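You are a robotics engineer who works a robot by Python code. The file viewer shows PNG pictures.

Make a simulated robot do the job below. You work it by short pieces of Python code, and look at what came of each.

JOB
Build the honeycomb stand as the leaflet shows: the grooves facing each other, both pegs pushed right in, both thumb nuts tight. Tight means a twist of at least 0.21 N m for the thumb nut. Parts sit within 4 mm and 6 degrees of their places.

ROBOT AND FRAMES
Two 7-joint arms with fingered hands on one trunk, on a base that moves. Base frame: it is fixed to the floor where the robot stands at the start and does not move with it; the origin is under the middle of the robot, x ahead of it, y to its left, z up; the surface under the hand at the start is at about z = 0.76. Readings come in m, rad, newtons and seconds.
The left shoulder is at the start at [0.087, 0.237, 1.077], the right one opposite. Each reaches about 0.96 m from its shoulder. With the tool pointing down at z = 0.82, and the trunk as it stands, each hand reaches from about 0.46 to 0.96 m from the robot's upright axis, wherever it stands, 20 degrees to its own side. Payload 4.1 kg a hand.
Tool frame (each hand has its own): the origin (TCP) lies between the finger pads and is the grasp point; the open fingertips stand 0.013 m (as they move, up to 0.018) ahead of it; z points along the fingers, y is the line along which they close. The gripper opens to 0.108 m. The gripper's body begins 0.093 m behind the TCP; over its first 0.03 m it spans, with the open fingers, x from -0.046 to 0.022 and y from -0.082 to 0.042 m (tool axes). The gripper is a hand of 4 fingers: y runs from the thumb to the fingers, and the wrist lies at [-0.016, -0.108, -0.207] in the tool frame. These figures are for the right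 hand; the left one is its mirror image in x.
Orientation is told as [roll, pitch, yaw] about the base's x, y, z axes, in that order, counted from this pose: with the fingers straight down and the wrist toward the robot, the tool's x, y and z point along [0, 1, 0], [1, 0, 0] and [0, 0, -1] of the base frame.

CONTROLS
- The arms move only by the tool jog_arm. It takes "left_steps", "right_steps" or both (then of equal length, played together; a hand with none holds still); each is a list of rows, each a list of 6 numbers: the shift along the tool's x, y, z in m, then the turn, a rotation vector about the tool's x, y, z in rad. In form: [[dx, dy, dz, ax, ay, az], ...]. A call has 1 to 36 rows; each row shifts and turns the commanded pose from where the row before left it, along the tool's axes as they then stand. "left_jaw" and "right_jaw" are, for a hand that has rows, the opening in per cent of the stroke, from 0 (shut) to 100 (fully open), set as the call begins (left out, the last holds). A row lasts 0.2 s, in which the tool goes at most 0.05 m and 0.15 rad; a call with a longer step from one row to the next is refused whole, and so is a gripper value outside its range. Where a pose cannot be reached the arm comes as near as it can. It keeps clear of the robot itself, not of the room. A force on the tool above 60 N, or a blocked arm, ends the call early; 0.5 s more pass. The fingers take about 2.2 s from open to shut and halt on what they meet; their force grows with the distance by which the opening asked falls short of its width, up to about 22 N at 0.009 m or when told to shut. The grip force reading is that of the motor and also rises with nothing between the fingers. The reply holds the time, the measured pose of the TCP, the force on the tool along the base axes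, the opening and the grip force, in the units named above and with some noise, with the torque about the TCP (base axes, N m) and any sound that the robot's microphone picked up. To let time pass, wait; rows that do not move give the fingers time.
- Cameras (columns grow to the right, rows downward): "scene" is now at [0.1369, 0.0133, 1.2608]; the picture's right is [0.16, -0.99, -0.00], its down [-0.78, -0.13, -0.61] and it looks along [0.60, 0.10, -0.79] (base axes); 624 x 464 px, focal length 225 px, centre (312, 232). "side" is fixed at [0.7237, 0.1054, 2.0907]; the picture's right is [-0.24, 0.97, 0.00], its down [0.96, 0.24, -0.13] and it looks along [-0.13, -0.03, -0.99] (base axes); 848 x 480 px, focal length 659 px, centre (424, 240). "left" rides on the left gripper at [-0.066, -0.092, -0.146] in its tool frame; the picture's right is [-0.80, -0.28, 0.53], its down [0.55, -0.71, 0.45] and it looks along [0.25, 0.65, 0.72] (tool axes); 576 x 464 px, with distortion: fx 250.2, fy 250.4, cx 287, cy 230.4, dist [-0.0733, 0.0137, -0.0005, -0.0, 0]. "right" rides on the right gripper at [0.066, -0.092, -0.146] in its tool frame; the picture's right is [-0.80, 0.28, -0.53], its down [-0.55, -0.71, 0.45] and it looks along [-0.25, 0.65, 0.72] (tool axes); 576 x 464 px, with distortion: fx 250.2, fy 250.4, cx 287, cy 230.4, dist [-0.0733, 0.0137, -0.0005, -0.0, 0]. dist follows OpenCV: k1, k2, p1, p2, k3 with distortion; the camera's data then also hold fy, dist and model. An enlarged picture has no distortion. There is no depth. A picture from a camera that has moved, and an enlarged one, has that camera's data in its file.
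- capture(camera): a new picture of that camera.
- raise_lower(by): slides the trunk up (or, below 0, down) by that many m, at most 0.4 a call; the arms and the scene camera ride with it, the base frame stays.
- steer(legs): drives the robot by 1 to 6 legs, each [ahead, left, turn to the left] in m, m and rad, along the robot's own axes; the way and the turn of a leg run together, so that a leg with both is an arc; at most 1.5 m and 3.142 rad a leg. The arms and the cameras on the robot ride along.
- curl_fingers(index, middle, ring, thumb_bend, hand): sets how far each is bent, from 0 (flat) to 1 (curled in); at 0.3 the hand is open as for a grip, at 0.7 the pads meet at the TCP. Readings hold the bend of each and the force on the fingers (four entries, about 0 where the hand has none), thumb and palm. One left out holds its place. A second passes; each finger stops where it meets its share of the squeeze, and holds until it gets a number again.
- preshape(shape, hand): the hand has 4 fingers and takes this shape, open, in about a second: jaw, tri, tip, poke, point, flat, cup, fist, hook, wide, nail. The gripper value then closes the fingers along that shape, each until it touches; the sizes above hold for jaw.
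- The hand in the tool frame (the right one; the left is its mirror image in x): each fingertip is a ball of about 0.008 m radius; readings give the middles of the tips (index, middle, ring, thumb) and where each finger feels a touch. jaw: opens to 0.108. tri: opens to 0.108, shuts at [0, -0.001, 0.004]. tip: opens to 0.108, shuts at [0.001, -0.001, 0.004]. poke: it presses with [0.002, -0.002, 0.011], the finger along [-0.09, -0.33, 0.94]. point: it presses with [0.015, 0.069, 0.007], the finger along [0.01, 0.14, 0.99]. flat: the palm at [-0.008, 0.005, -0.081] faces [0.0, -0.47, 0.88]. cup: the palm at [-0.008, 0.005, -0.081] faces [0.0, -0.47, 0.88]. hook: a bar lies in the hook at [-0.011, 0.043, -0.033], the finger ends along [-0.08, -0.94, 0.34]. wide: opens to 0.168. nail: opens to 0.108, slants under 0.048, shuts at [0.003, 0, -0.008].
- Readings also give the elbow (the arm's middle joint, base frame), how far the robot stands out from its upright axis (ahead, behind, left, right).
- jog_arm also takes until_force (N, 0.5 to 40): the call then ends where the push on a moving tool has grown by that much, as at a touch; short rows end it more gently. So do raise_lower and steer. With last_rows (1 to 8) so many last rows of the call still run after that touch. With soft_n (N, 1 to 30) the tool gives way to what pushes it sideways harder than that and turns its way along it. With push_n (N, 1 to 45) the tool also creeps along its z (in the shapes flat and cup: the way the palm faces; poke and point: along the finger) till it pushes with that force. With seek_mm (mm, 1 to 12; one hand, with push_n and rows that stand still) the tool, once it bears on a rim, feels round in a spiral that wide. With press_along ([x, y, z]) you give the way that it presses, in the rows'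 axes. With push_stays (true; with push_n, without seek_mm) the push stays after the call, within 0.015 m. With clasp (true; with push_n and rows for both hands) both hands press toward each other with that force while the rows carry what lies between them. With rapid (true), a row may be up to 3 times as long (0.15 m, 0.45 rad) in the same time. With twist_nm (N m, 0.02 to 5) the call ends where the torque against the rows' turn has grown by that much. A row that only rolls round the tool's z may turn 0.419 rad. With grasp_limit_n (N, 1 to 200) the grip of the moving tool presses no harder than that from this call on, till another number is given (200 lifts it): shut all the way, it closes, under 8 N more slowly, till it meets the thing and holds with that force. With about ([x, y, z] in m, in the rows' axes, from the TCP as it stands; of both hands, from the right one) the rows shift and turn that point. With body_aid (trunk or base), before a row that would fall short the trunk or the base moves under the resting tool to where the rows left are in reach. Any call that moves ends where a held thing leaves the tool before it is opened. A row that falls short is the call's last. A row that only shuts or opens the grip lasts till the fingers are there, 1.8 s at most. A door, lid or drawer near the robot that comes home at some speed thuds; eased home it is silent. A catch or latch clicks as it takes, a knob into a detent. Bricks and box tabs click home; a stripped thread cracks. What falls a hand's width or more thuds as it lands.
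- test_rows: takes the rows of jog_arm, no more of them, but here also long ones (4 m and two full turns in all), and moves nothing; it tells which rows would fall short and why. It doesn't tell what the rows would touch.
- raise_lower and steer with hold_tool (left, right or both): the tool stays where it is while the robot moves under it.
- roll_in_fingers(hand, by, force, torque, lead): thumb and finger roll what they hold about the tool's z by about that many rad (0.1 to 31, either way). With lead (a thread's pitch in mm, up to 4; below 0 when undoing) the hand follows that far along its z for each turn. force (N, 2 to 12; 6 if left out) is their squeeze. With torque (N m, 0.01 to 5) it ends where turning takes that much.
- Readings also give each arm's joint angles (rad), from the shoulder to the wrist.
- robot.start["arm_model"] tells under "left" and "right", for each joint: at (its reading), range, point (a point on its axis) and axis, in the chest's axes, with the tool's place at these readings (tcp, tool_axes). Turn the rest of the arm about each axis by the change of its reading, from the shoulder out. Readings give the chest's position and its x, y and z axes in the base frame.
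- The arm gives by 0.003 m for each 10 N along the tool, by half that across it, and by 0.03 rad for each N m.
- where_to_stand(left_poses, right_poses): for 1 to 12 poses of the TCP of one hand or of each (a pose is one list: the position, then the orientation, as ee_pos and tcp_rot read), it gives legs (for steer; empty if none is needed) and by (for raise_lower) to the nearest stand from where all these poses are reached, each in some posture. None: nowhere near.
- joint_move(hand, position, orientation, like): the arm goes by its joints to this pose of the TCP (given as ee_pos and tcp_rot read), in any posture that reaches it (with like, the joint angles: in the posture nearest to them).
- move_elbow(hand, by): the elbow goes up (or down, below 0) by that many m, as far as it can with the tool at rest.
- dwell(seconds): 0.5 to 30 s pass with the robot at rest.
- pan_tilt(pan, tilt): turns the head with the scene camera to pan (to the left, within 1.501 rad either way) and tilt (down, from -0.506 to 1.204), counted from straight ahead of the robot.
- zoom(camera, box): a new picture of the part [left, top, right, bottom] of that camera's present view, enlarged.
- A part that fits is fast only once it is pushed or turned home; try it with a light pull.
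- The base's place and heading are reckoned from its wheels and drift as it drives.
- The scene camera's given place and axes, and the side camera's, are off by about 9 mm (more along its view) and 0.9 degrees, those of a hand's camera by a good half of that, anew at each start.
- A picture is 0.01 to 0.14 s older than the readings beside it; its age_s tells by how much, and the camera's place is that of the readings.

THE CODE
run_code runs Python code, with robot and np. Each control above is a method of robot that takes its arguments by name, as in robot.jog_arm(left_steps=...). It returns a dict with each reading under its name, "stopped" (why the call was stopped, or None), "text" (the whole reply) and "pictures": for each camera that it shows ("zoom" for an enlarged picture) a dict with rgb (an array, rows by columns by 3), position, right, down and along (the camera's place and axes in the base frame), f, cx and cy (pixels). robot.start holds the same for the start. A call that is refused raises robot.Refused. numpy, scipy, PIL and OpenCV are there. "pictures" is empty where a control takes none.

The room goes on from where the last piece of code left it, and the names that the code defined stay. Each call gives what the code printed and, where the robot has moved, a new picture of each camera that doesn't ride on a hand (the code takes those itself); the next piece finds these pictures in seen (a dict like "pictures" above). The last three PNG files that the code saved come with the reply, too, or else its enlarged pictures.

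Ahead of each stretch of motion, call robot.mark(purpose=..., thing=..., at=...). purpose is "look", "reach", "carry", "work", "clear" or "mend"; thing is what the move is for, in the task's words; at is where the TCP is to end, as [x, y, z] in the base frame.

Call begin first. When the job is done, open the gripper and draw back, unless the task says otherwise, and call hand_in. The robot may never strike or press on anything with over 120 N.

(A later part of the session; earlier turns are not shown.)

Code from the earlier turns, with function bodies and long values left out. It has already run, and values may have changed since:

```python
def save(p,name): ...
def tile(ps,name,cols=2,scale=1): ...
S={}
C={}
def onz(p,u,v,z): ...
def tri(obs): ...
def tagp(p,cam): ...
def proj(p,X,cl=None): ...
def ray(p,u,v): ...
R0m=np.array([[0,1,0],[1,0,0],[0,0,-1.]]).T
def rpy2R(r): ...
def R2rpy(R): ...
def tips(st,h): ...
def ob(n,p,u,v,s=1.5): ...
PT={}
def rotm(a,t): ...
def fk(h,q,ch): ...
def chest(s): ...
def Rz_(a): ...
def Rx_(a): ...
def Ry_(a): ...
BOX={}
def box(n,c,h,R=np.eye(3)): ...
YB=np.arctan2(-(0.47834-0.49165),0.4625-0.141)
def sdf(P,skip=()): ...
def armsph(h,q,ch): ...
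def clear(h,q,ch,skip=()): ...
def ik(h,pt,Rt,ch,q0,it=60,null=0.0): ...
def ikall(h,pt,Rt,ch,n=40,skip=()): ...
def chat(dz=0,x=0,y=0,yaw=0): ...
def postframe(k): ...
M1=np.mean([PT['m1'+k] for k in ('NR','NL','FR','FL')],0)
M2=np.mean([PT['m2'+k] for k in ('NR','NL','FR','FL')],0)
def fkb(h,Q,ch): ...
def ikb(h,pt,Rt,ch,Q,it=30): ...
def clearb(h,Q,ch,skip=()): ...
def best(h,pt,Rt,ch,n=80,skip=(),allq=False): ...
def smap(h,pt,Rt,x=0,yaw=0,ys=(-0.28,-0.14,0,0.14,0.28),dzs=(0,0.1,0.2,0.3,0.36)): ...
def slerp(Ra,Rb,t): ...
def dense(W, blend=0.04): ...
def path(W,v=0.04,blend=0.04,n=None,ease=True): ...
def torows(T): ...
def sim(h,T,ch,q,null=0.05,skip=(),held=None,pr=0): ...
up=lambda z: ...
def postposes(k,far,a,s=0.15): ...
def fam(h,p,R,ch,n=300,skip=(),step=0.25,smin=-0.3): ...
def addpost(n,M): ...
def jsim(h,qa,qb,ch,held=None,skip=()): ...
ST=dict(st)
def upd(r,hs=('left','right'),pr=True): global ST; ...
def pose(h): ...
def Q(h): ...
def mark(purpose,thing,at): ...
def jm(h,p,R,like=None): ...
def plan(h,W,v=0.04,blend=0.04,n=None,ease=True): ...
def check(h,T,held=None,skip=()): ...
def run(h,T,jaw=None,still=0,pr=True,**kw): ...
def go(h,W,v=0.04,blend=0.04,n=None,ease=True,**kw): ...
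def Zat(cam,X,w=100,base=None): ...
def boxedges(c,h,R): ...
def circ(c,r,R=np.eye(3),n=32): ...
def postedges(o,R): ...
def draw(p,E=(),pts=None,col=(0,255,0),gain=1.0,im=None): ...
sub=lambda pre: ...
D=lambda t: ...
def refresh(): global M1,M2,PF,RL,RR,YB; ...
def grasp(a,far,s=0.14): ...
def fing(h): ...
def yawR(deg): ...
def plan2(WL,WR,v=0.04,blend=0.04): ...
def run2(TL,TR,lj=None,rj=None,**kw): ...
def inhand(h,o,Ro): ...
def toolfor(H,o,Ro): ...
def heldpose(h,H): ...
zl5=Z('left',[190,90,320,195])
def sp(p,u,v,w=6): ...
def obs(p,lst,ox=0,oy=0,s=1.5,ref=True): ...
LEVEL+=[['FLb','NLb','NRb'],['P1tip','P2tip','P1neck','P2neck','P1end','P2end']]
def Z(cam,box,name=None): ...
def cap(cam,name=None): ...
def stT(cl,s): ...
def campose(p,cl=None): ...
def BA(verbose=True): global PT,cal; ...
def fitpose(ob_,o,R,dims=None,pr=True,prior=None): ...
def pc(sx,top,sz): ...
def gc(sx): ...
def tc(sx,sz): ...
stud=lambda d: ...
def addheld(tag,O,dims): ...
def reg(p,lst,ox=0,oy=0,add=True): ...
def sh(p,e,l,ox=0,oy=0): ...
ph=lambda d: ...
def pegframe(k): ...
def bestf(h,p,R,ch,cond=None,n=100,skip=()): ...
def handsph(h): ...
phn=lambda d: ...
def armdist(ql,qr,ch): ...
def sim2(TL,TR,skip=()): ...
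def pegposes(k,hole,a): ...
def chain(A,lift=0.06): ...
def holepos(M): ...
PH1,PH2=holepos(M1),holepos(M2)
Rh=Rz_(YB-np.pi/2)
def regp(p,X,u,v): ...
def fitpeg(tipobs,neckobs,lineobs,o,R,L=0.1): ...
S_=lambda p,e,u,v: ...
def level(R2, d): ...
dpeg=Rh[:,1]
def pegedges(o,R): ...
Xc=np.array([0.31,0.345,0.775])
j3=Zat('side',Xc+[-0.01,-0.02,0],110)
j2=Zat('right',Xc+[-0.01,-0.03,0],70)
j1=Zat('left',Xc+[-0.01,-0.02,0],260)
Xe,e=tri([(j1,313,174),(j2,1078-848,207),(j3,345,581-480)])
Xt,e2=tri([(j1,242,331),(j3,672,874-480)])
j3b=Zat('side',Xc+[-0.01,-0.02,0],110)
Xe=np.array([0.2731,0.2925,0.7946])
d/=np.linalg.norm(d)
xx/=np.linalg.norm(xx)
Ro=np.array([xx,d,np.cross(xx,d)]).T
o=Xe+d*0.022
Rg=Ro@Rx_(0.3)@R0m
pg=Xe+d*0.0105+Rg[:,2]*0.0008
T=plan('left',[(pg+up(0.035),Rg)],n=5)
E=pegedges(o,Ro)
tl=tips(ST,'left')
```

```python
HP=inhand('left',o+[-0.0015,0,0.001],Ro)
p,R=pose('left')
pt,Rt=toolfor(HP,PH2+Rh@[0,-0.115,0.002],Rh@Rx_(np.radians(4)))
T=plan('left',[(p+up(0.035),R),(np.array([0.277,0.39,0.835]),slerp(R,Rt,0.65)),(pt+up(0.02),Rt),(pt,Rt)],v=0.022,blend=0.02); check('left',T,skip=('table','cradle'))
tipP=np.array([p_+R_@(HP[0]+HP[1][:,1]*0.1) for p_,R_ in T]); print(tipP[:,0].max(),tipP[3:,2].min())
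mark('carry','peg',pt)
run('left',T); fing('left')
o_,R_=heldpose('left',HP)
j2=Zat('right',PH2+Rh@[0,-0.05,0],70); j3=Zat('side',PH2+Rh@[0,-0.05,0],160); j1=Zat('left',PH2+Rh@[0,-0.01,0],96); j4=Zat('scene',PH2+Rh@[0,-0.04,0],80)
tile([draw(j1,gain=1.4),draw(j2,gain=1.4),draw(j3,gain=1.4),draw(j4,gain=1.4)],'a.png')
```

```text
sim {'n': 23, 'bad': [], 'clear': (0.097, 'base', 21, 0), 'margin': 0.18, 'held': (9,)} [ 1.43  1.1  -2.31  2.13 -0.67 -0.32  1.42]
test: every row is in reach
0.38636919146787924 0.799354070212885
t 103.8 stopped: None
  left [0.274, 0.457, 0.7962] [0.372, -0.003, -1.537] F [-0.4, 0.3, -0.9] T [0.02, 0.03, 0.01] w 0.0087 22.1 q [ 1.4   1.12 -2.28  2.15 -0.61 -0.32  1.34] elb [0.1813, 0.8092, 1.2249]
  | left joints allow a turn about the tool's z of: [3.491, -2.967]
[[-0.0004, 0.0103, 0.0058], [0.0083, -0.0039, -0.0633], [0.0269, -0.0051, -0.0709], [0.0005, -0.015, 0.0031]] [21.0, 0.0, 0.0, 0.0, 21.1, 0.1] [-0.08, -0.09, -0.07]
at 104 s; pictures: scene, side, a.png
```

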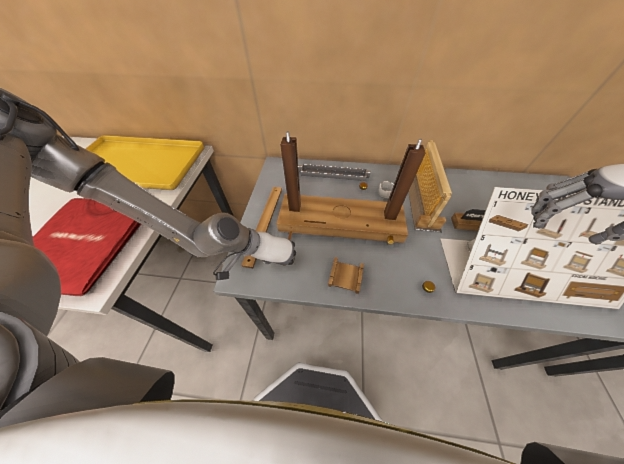

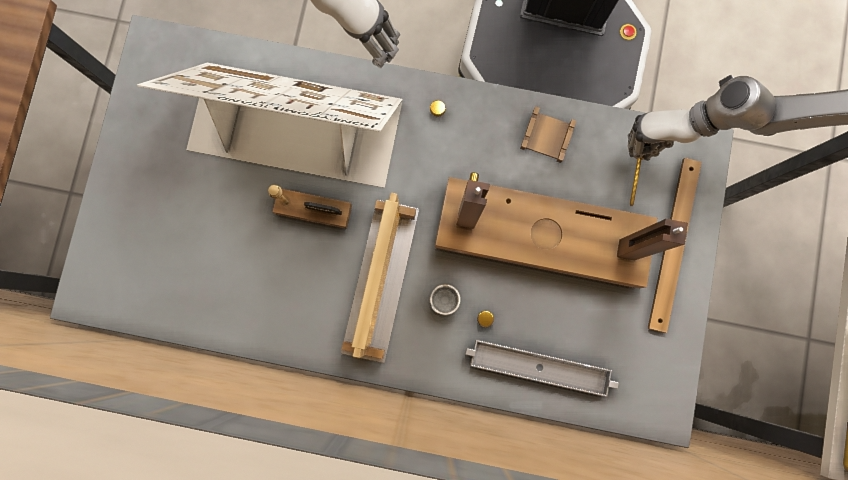

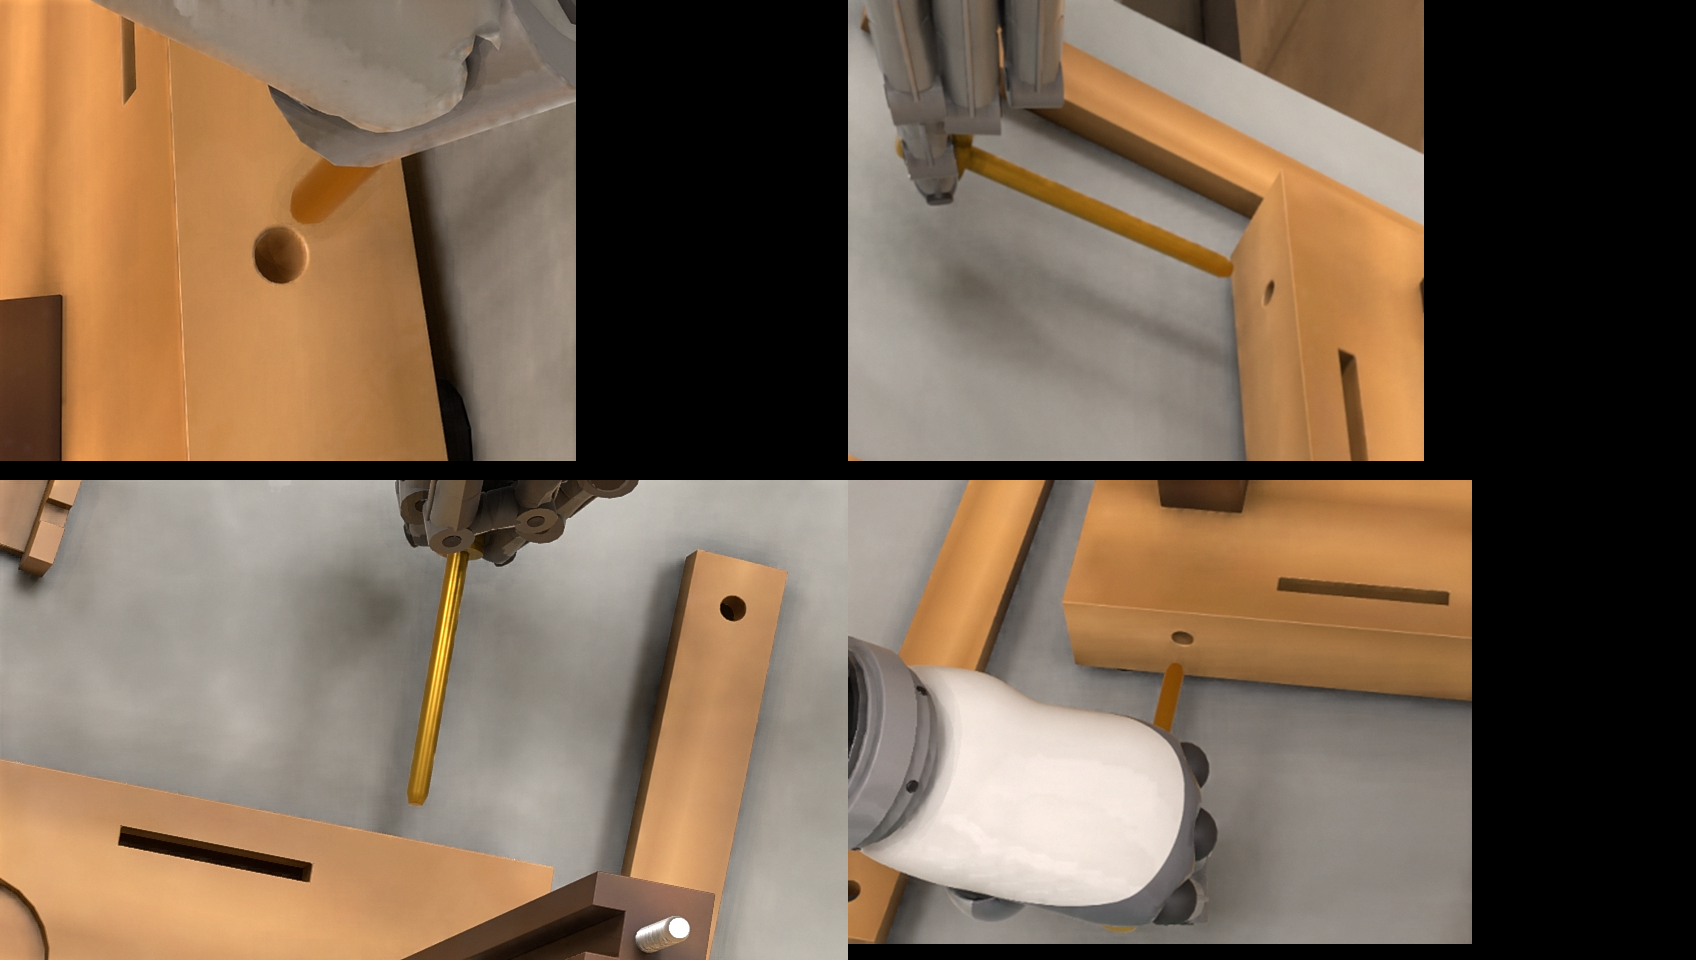

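```python
eL=regp(j1,PH2,281,255); eR=regp(j2,PH2,1269-848,293); eS=regp(j3,PT['NL'],553,867-480); eC=regp(j4,PH2,1182-848,638-480)
o2,R2=fitpeg([S_(j1,eL,306,209),S_(j2,eR,1232-848,270),S_(j3,eS,416,803-480),S_(j4,eC,1175-848,666-480)],[S_(j3,eS,459,546-480),S_(j2,eR,968-848,157)],[S_(j4,eC,1163-848,725-480)],o_,R_)
print(o2,Rh.T@(o2+R2[:,1]*0.1-PH2),R2[:,1],dpeg)
HP=inhand('left',o2,R2); Rl=level(R2,dpeg)
pt,Rt=toolfor(HP,PH2-dpeg*0.1025,Rl)
go('left',[(pt,Rt)],n=5); fing('left')
o_,R_=heldpose('left',HP)
j2=Zat('right',PH2+Rh@[0,-0.02,0],50); j4=Zat('scene',PH2+Rh@[0,-0.01,0],50); j1=Zat('left',PH2+Rh@[0,-0.005,0],60)
tile([draw(j1,gain=1.4),draw(j2,gain=1.4),draw(j4,gain=1.4)],'a.png',cols=3)
```

```text
left reg mm [-1.1 -0.7]
right reg mm [ 0.7 -0.3]
side reg mm [0.4 0.7]
scene reg mm [-0.3  0.2]
shift [-0.0017 -0.0014  0.0024] deg [-0.1  4.1  0.1] res [-0.2  0.2 -0.5 -0.2 -0.7  0.   0.1 -0.  -1.3  1.8 -1.  -1.3  0.5]
[0.2844 0.4588 0.7981] [ 0.0004 -0.0172  0.003 ] [ 0.9995  0.0328 -0.0004] [0.9993 0.0375 0.    ]
t 105.3 stopped: None
  left [0.2906, 0.4577, 0.7938] [0.372, -0.005, -1.526] F [-0.1, 0.9, -0.9] T [0.02, 0.0, 0.02] w 0.0087 21.6 q [ 1.39  1.12 -2.25  2.11 -0.6  -0.29  1.35] elb [0.1866, 0.8057, 1.2223]
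  | left joints allow a turn about the tool's z of: [4.712, -2.094]
[[-0.0004, 0.0103, 0.0058], [0.0083, -0.0039, -0.0633], [0.0269, -0.0051, -0.0709], [0.0005, -0.015, 0.0031]] [21.0, 0.0, 0.1, 0.0, 20.9, 0.0] [-0.08, -0.09, -0.07]
at 105 s; pictures: scene, side, a.png
```

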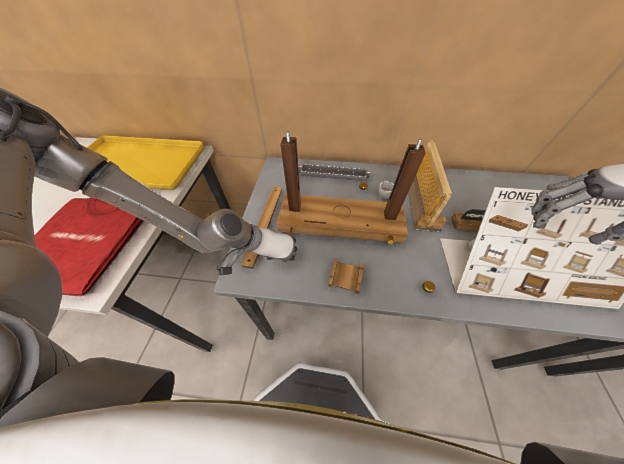

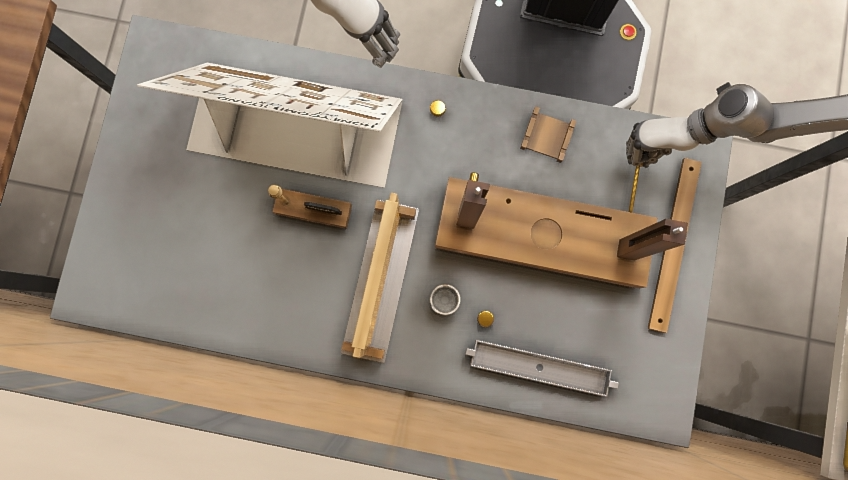

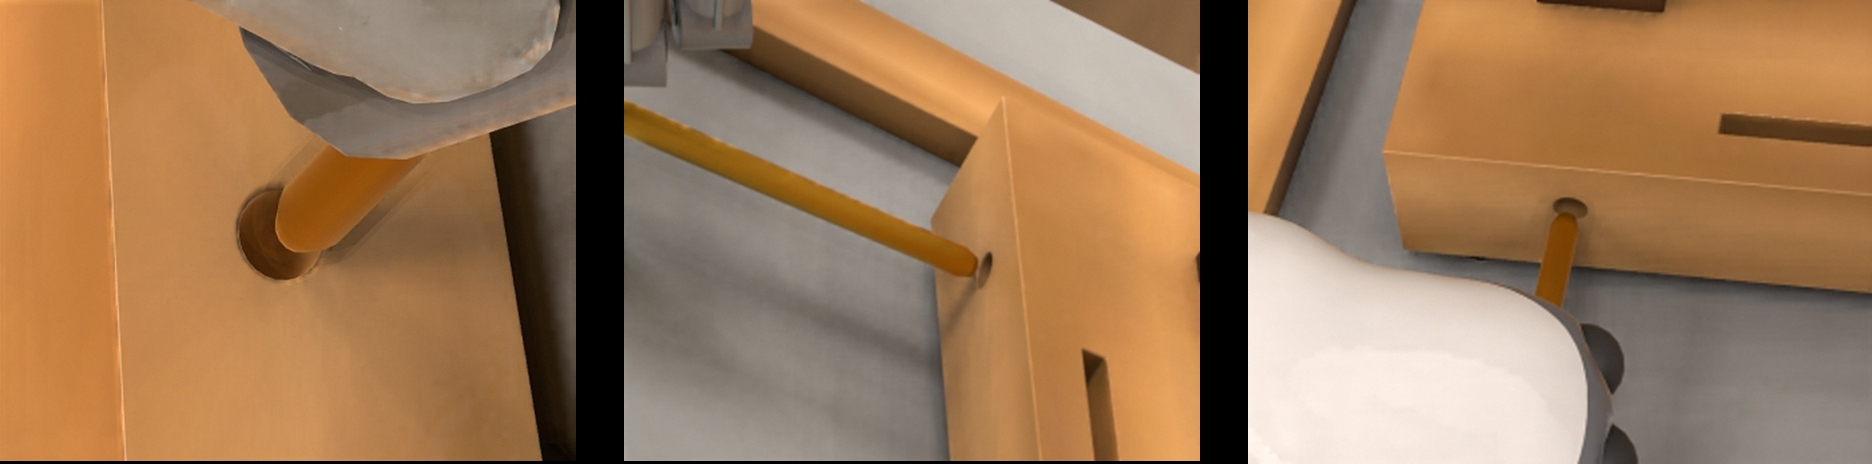

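```python
p,R=pose('left'); p_in0=p.copy(); c=np.array([0,-0.0005,0.0011])
mark('work','peg',p+dpeg*0.103)
rows=torows([(p,R),(p+c+dpeg*0.0005,R)])+torows(path([(p,R),(p+dpeg*0.106,R)],v=0.005,ease=False))
upd(robot.jog_arm(left_steps=rows,until_force=8),('left',)); fing('left')
print('went',(pose('left')[0]-p_in0)@dpeg)
j2=Zat('right',PH2+Rh@[0,-0.01,0],50); j3=Zat('side',PH2,100); j1=Zat('left',PH2+Rh@[0,-0.005,0],130)
tile([draw(j1,gain=1.4),draw(j2,gain=1.4),draw(j3,(),{'NL':PT['NL'],'sNL':PT['sNL']},gain=1.4)],'a.png')
```

```text
t 110.7 stopped: stopped in row 23 (left hand): the force on the tool changed by as much as was asked; the commanded pose now lies on the row's line, as far along as the tool got
  left [0.3907, 0.4614, 0.7943] [0.372, -0.004, -1.526] F [-1.5, -0.9, 0.2] T [-0.02, 0.02, -0.01] w 0.0087 21.9 q [ 1.35  1.07 -2.06  1.82 -0.51 -0.02  1.32] elb [0.1977, 0.7947, 1.2037]
  | left joints allow a turn about the tool's z of: [4.712, -2.443] | stopped in row 23 (left hand): the force on the tool changed by as much as was asked; the commanded pose now lies on the row's line, as far along as the tool got
[[-0.0004, 0.0103, 0.0058], [0.0083, -0.0039, -0.0633], [0.0269, -0.0051, -0.0709], [0.0005, -0.015, 0.0031]] [22.1, 0.1, 0.1, 0.0, 22.7, 0.0] [-0.08, -0.09, -0.07]
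went 0.10016834407685965
at 111 s; pictures: scene, side, a.png
```

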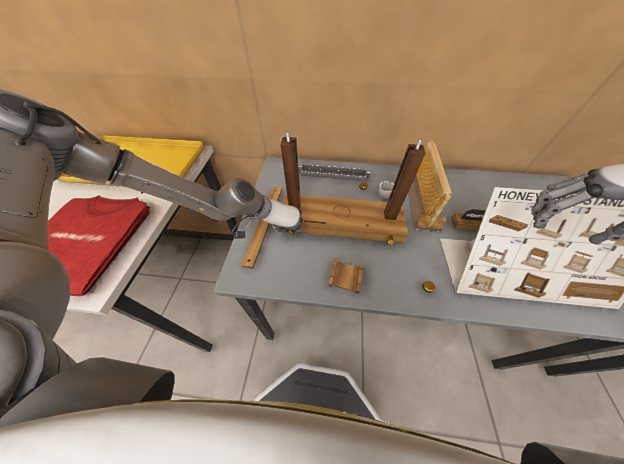

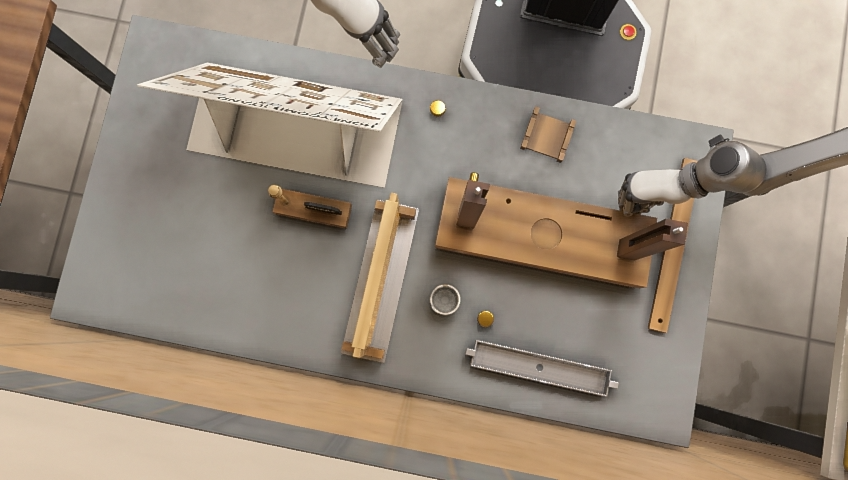

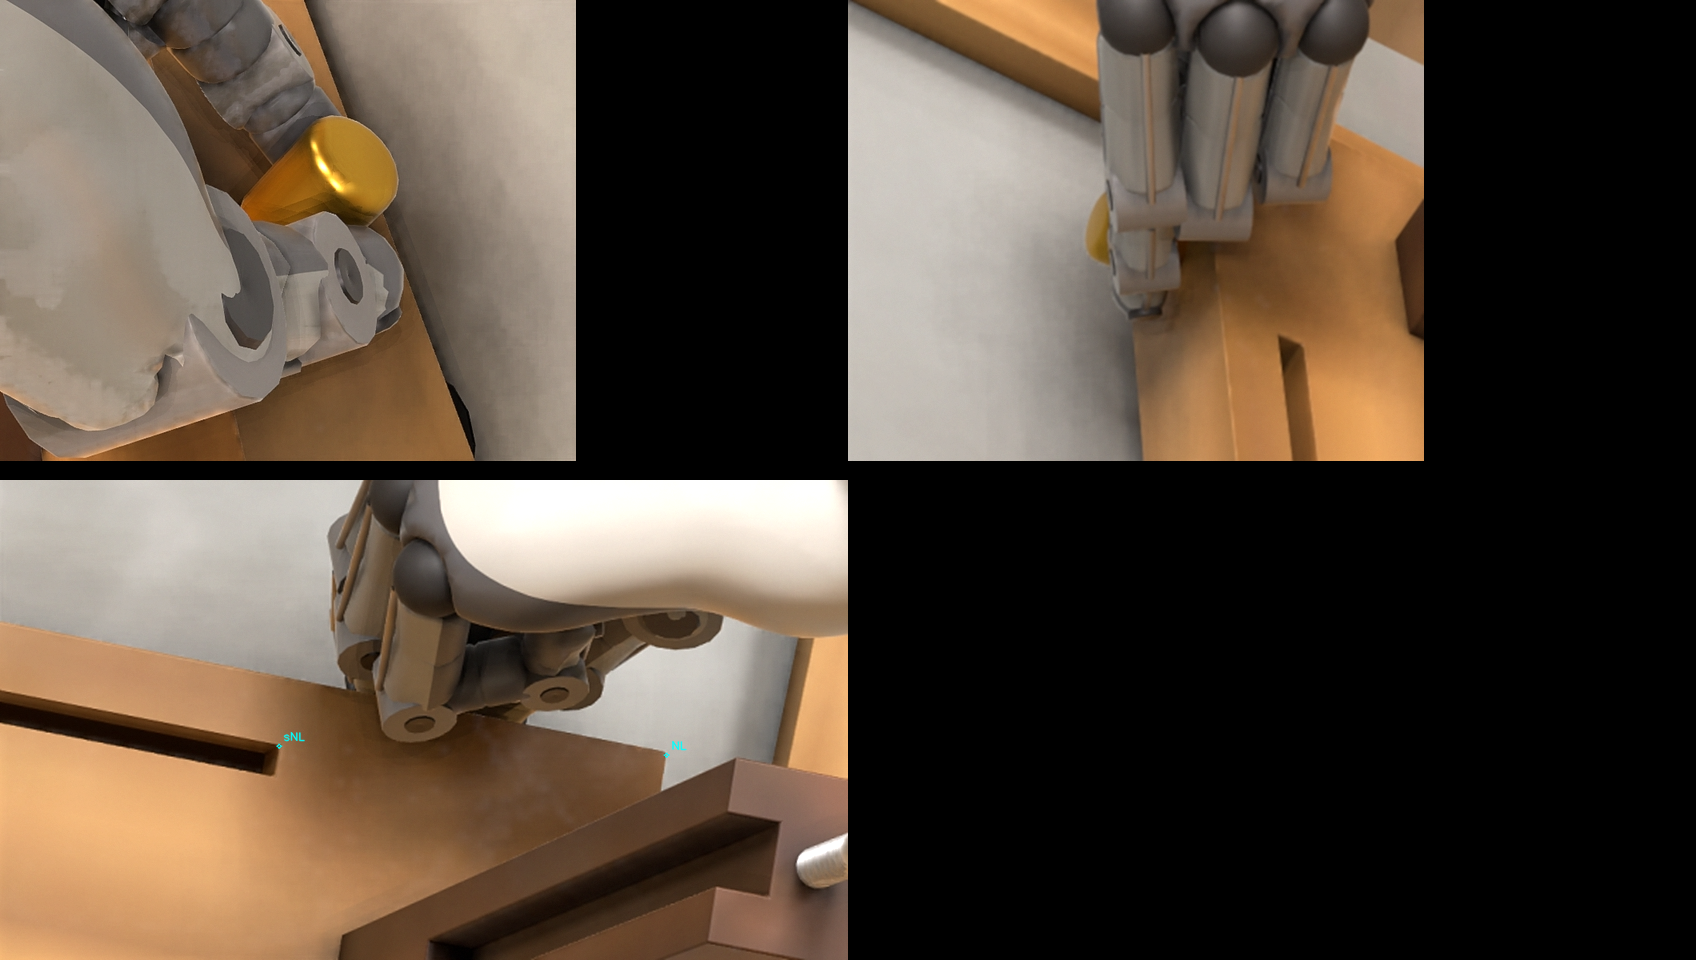

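```python
E=pegedges(PH2,Rh)
j2=Zat('right',PH2+Rh@[0,-0.01,0],40); j4=Zat('scene',PH2+Rh@[0,-0.01,0],36); j1=Zat('left',PH2+Rh@[0,-0.015,0],90); j5=Zat('scene',PH1+Rh@[0,-0.01,0],36)
tile([draw(j1,E,gain=1.4),draw(j2,E,gain=1.4),draw(j4,E,gain=1.4),draw(j5,pegedges(PH1,Rh),gain=1.4)],'a.png')
```

```text
at 111 s; pictures: a.png
```

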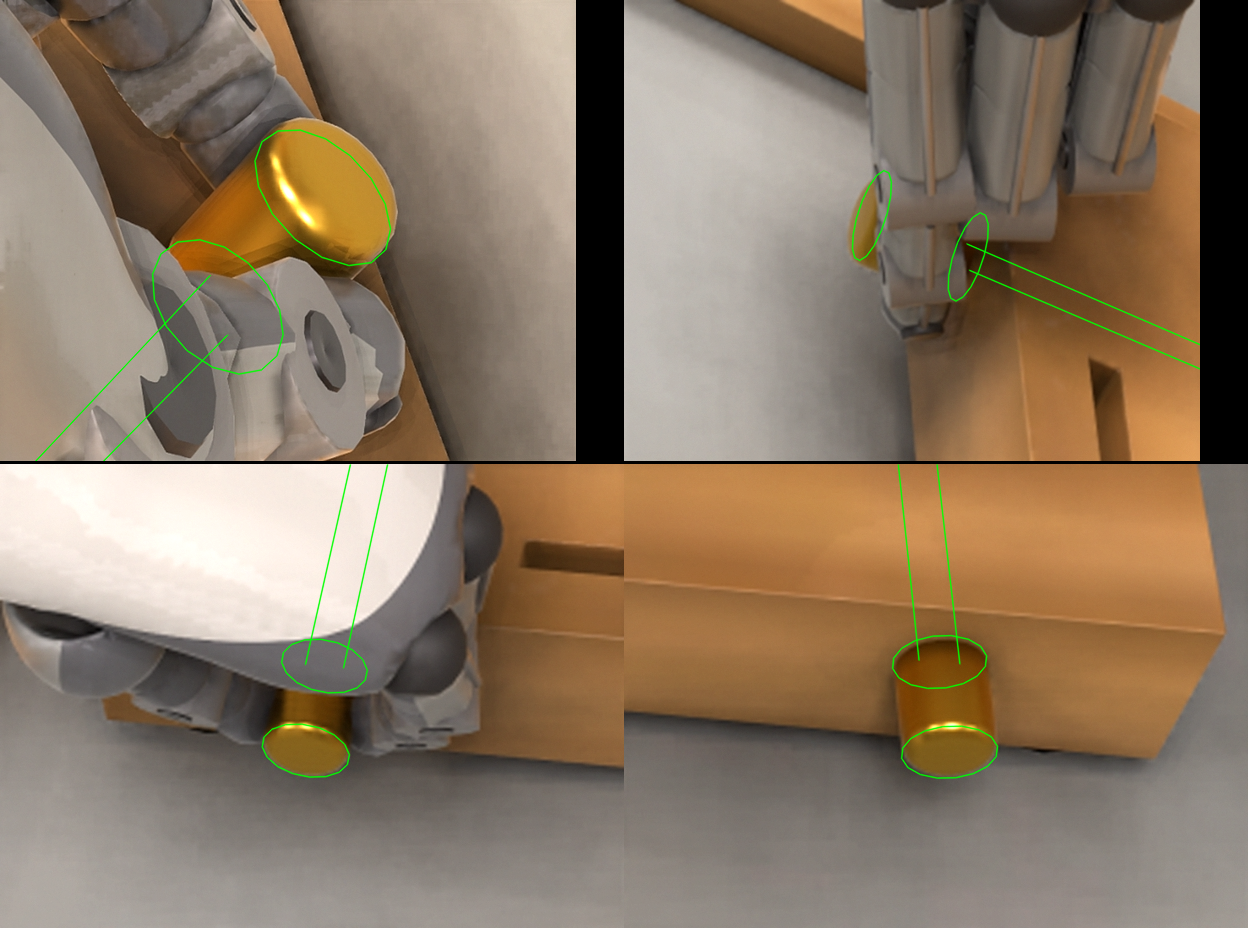

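```python
t1=Z('side',[455,325,561,385]); t2=Z('side',[535,350,641,410]); f1=Z('side',[345,180,451,240]); f2=Z('side',[310,315,416,375])
tile([t1,t2,f1,f2],'a.png')
s9=cap('scene')
t3=Zat('scene',[0.74,0.36,0.78],90,s9); f3=Zat('scene',[0.6,0.0,0.85],120,s9); f4=Zat('right',[0.55,0.0,0.85],200); g1=Zat('scene',[0.54,-0.16,0.83],70,s9)
tile([t3,f3,f4,g1],'b.png')
```

```text
at 111 s; pictures: a.png, b.png
```

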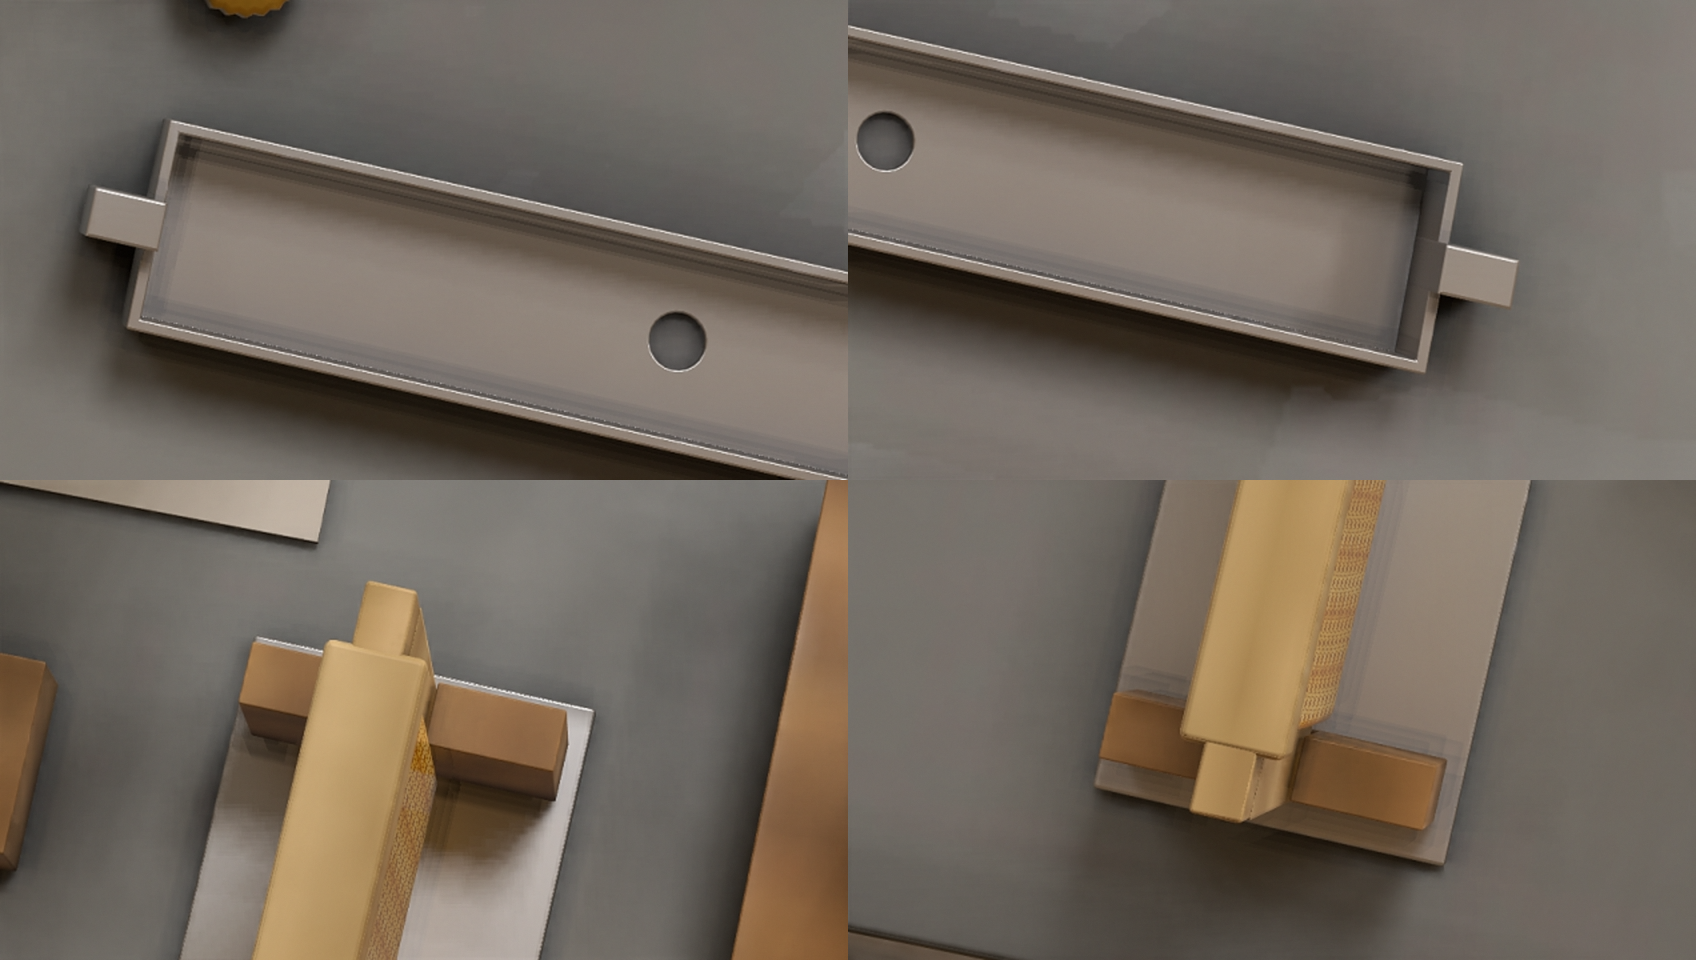

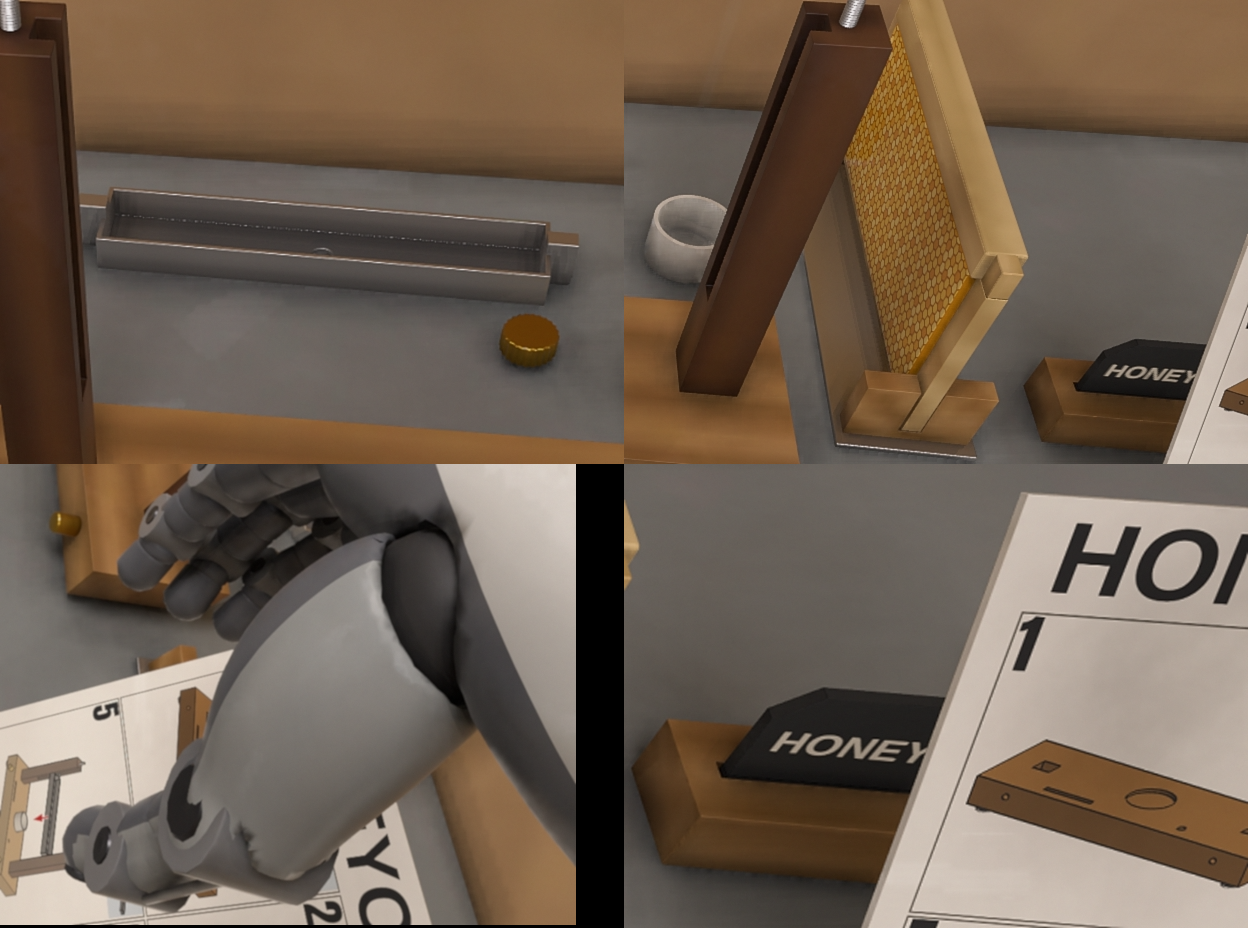

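```python
for p_ in (C['trough'],C['frame'],C['fr2'],C['tr2'],zl5,S['trough'],S['frame']): p_.setdefault('stand',0)
obs(t1,[('T_NR',170,120),('T_FR',128,328),('T_lRN',95,186),('T_lRF',86,235)],s=1.2); obs(t2,[('T_NL',1463,164),('T_FL',1423,373),('T_lLN',1518,260),('T_lLF',1510,307)],848,s=1.2)
obs(t3,[('T_NR',551,276),('T_FR',549,223),('T_NL',97,238),('T_FL',109,188),('T_NRb',545,303),('T_NLb',100,266),('T_lRN',579,246),('T_lRF',578,235)],s=2)
obs(C['trough'],[('T_NL',42,654),('T_FL',71,612),('T_NR',436,682),('T_lLN',27,627),('T_lLF',34,615),('T_lRN',460,662),('T_lRF',459,651),('T_NRb',432,712),('T_NLb',52,679)],0,464,s=2)
obs(f1,[('F_NR',327,640),('F_NL',427,660),('F_tNR',369,581),('F_tNL',417,591)],0,480,1.5); obs(f2,[('F_FR',1181,738),('F_FL',1283,758),('F_tFR',1190,813),('F_tFL',1243,823)],848,480,1.5)
obs(f3,[('F_NR',1027,258),('F_NL',988,253),('F_tNR',1023,271),('F_tNL',1003,270),('F_bNR',918,432),('F_bNL',901,430)],624,s=2.5,ref=False)
obs(C['frame'],[('F_NR',962,727),('F_NL',925,726),('F_FR',973,497),('F_FL',946,496),('F_tFR',967,487),('F_tFL',954,487),('F_bNR',930,883),('F_bNL',914,882)],624,464,2.5,ref=False)
LEVEL+=[['T_NR','T_FR','T_NL','T_FL'],['T_lRN','T_lRF','T_lLN','T_lLF'],['F_NR','F_NL','F_FR','F_FL'],['F_tNR','F_tNL','F_tFR','F_tFL']]
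BA(); refresh()
for n in PT:
    if n.startswith(('T_','F_')) or n in('cup','nut1','nut2','rec','dipbase','diptop','thole'): print(n,PT[n],end='; ')
```

```text
cost 155.6 377 {'side': [0.004, -0.0044, -0.004, 0.003, 0.0064, 0.0089], 'scene': [-0.0029, -0.0014, 0.0031, -0.0078, -0.0057, 0.0071], 'left': [0.0015, -0.002, 0.0019, -0.0014, 0.004, 0.0062], 'right': [-0.0029, -0.0013, -0.0076, -0.002, 0.005, 0.0019], 'st0': [-0.0016, 0.0041, -0.0006], 'st1': [-0.0018, 0.0022, 0.001]}
big [('T_NR', 'scene', [-5.8, 6.8]), ('right2', 'scene', [12.3, -4.5])]
[0.4878 0.1463 0.813 ] [0.4758 0.4659 0.8131] 0.03757898181158859 0.31981919936928305
cup [0.6527 0.1422 0.7989]; nut1 [0.6704 0.2296 0.7779]; thole [0.7384 0.3563 0.7644]; dipbase [ 0.5362 -0.2115  0.7932]; diptop [ 0.5363 -0.2133  0.9028]; rec [0.4819 0.3062 0.8129]; nut2 [0.2679 0.037  0.7768]; T_NR [0.715  0.22   0.7833]; T_FR [0.7664 0.221  0.7832]; T_lRN [0.7351 0.2053 0.7915]; T_lRF [0.7469 0.2056 0.7916]; T_NL [0.7108 0.4916 0.7833]; T_FL [0.7621 0.4923 0.7832]; T_lLN [0.7306 0.5068 0.7916]; T_lLF [0.7417 0.5067 0.7916]; T_NRb [0.7119 0.2202 0.7643]; T_NLb [0.7056 0.4889 0.7675]; F_NR [ 0.508  -0.0065  0.9167]; F_NL [0.5078 0.0164 0.9167]; F_tNR [ 0.4931 -0.0011  0.9179]; F_tNL [0.4928 0.0102 0.9179]; F_FR [ 0.7787 -0.0025  0.9167]; F_FL [0.7777 0.0204 0.9167]; F_tFR [0.7934 0.0037 0.9179]; F_tFL [0.7931 0.0151 0.9179]; F_bNR [ 0.4954 -0.0022  0.7713]; F_bNL [0.4932 0.0098 0.7736];
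at 111 s; pictures: none, as the robot has not moved
```

```python
MC=(M1+M2)/2; yb=np.degrees(YB)
box('cup',[0.653,0.142,0.78],[0.029,0.029,0.019]); box('frame',[0.643,0.007,0.84],[0.15,0.012,0.077],Rz_(0.015))
def tiltR(yaw,pitch=0,roll=0): return Ry_(-np.radians(pitch))@Rx_(np.radians(roll))@yawR(yaw)   # pitch>0: fingers point ahead
def asm(on):
    if on: box('asm',MC+up(0.16),[0.025,0.18,0.102],Rz_(YB)); BOX.pop('frame',None); BOX.pop('cup',None)
    else: BOX.pop('asm',None); box('cup',[0.653,0.142,0.78],[0.029,0.029,0.019]); box('frame',[0.643,0.007,0.84],[0.15,0.012,0.077],Rz_(0.015))
KP=[('cupL',0,'left',[0.653,0.142,0.788],tiltR(-60)),('cupR',0,'right',[0.653,0.142,0.788],tiltR(90)),('cupPL',0,'left',MC+up(0.025),tiltR(-20)),
('trL',0,'left',[0.7386,0.356,0.777],tiltR(1)),('trTL',0,'left',MC+up(0.28),tiltR(2)),('trBL',0,'left',MC+up(0.07),tiltR(2)),
('frR',0,'right',[0.643,0.007,0.909],tiltR(91)),('frTR',0,'right',MC+up(0.41),tiltR(2)),('frBR',0,'right',MC+up(0.24),tiltR(2)),
('barL',1,'left',[0.434,0.572,0.772],tiltR(-90)),('barPL',1,'left',MC+up(0.27),tiltR(2)),
('n1L',1,'left',[0.67,0.23,0.772],tiltR(-100)),('n1R',1,'right',[0.67,0.23,0.772],tiltR(100)),('n2R',1,'right',[0.268,0.037,0.772],tiltR(-70)),('stR',1,'right',M1+up(0.28),tiltR(60)),('stL',1,'left',M2+up(0.28),tiltR(-60)),
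('tagR',1,'right',[0.537,-0.135,0.803],tiltR(-88,-35)),('tagP',1,'right',[0.425,0.385,0.825],tiltR(92,35)),('dipR',1,'right',[0.536,-0.212,0.87],tiltR(-88,-40)),('dipP',1,'right',[0.435,0.218,0.89],tiltR(92,40))]
stands=[(0,0.25,0.13),(0,0.25,0.23),(-0.06,0.25,0.13),(-0.06,0.25,0.23),(-0.06,0.25,0.33),(0,0.18,0.23)]
print(stands)
for n,a,h,p_,R_ in KP:
    asm(a); print(n,[bestf(h,np.array(p_,float),R_,chat(dz,x,y),skip=('table','cup')) for x,y,dz in stands])
asm(0)
```

```text
[(0, 0.25, 0.13), (0, 0.25, 0.23), (-0.06, 0.25, 0.13), (-0.06, 0.25, 0.23), (-0.06, 0.25, 0.33), (0, 0.18, 0.23)]
cupL [0.23, 0.23, 0.22, 0.23, -9, 0.23]
cupR [0.06, 0.06, 0.06, 0.06, -9, 0.06]
cupPL [0.32, 0.43, 0.37, 0.47, 0.47, 0.38]
trL [0.46, 0.46, 0.26, 0.31, -9, 0.4]
trTL [0.36, 0.31, 0.52, 0.48, 0.51, 0.22]
trBL [0.36, 0.41, 0.53, 0.45, 0.68, 0.31]
frR [0.37, 0.37, 0.37, 0.37, 0.37, 0.37]
frTR [0.48, 0.58, 0.7, 0.63, 0.68, 0.72]
frBR [0.53, 0.53, 0.69, 0.69, 0.65, 0.69]
barL [0.24, 0.24, 0.24, 0.24, 0.24, 0.24]
barPL [0.35, 0.31, 0.51, 0.49, 0.48, 0.22]
n1L [0.05, 0.02, -0.62, -9, -9, 0.23]
n1R [0.52, 0.36, 0.03, -9, -9, 0.27]
n2R [0.03, 0.03, 0.29, 0.41, 0.45, 0.03]
stR [0.08, 0.13, 0.27, 0.26, 0.38, 0.31]
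stL [0.27, 0.33, 0.49, 0.46, 0.51, 0.47]
tagR [0.06, 0.06, 0.06, 0.06, -9, 0.06]
tagP [0.18, 0.3, 0.3, 0.3, 0.3, 0.3]
dipR [-0.01, -0.01, -0.01, -0.01, -9, -0.0]
dipP [0.14, 0.3, 0.31, 0.32, 0.32, 0.32]
at 111 s; pictures: none, as the robot has not moved
```

```python
chN=chat(0.21,-0.03,0.25)
print('n2R',[(y,bestf('right',np.array([0.268,0.037,0.772]),tiltR(y),chN,skip=('table',))) for y in range(-180,180,30)])
asm(1); print('n1R',[(y,bestf('right',np.array([0.67,0.23,0.772]),tiltR(y),chN,skip=('table',))) for y in range(-180,180,30)])
print('n1L',[(y,bestf('left',np.array([0.67,0.23,0.772]),tiltR(y),chN,skip=('table',))) for y in range(-180,180,30)]); asm(0)
for y in (-45,-60,-75,-90):
    print('cup',y); fam('left',np.array([0.653,0.142,0.788]),tiltR(y),chN,skip=('table','cup'),smin=0.12)
print('trough'); fam('left',np.array([0.7386,0.356,0.777]),tiltR(1),chN,skip=('table','cup'),smin=0.12)
print('trough top'); fam('left',MC+up(0.28),tiltR(2),chN,skip=('table','cup'),smin=0.2)
```

```text
n2R [(-180, -0.15), (-150, 0.29), (-120, 0.34), (-90, 0.38), (-60, 0.13), (-30, -0.07), (0, 0.19), (30, 0.29), (60, 0.36), (90, 0.17), (120, -0.22), (150, -0.26)]
n1R [(-180, -9), (-150, -9), (-120, -9), (-90, -9), (-60, -0.03), (-30, -0.08), (0, -0.17), (30, 0.04), (60, 0.27), (90, 0.23), (120, -9), (150, -9)]
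n1L [(-180, -9), (-150, -9), (-120, -9), (-90, 0.09), (-60, 0.02), (-30, 0.09), (0, -0.15), (30, -0.11), (60, -0.22), (90, -9), (120, -9), (150, -9)]
cup -45
cup -60
   0.23 [ 1.42  0.18 -2.29  0.96  0.23  0.12  1.74] elb [0.43 0.44 1.2 ] 0.023 ('postR', 16)
   0.23 [ 1.45  0.18 -2.28  1.09  0.84  0.02  1.16] elb [0.43 0.43 1.22] 0.023 ('postR', 16)
   0.23 [ 1.4   0.21 -2.08  1.14  1.23 -0.15  0.62] elb [0.43 0.45 1.2 ] 0.023 ('postR', 16)
   0.23 [ 0.77 -0.1  -0.12  0.77 -2.59  1.02  2.3 ] elb [0.32 0.41 1.02] 0.023 ('postR', 16)
   0.15 [ 0.72 -0.2  -0.31  0.99  0.42 -1.11 -0.53] elb [0.3  0.37 1.01] 0.015 ('postR', 11)
   0.14 [ 1.58  0.04 -2.29  1.01  2.68 -0.09 -0.5 ] elb [0.43 0.37 1.25] 0.014 ('postR', 14)
   0.13 [ 1.36  0.2  -2.16  0.84 -0.29  0.23  2.14] elb [0.43 0.45 1.18] 0.013 ('postLs', 6)
cup -75
   0.4 [ 1.4   0.15 -1.9   0.93  2.27 -0.38 -0.69] elb [0.43 0.42 1.2 ] 0.04 ('postR', 14)
   0.36 [ 0.85 -0.04 -0.58  0.92  0.86 -1.07 -0.69] elb [0.34 0.41 1.04] 0.038 ('postL', 6)
   0.27 [ 0.87 -0.13  0.07  0.58 -2.57  1.11  1.92] elb [0.34 0.39 1.05] 0.036 ('postL', 6)
   0.23 [ 1.39  0.14 -2.32  0.78  0.25  0.41  1.54] elb [0.43 0.43 1.19] 0.023 ('postLs', 6)
   0.14 [ 0.83 -0.26 -0.08  0.83  0.47 -1.21 -0.93] elb [0.32 0.35 1.04] 0.032 ('postR', 10)
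cup -90
   0.35 [ 1.28  0.08 -1.56  0.65  2.18 -0.76 -1.12] elb [0.41 0.41 1.16] 0.038 ('postLs', 6)
   0.31 [ 1.   -0.06 -0.61  0.67  1.13 -1.12 -1.06] elb [0.37 0.39 1.08] 0.031 ('postL', 6)
   0.18 [ 1.   -0.22 -0.07  0.56  0.66 -1.24 -1.23] elb [0.35 0.35 1.09] 0.051 ('postR', 10)
   0.13 [ 1.31  0.03 -2.43  0.44  0.28  0.78  1.4 ] elb [0.41 0.4  1.15] 0.023 ('postLs', 6)
trough
   0.43 [ 1.4   0.36 -2.14  0.79 -1.8   0.44 -1.9 ] elb [0.44 0.5  1.22] 0.045 ('postLs', 7)
   0.26 [ 0.67 -0.07 -0.17  0.96 -0.17 -0.99  0.46] elb [0.3  0.43 0.99] 0.026 ('postL', 8)
   0.19 [ 1.21  0.44 -1.6   0.83 -2.17  0.65 -2.07] elb [0.42 0.55 1.17] 0.019 ('postL', 8)
trough top
   0.4 [ 2.13  0.76 -1.96  2.11 -1.93  1.04 -1.19] elb [0.37 0.56 1.52] 0.133 ('postLs', 21)
   0.39 [ 1.7   0.85 -1.46  2.13 -2.04  1.44 -1.4 ] elb [0.4  0.63 1.4 ] 0.133 ('postLs', 21)
at 111 s; pictures: none, as the robot has not moved
```

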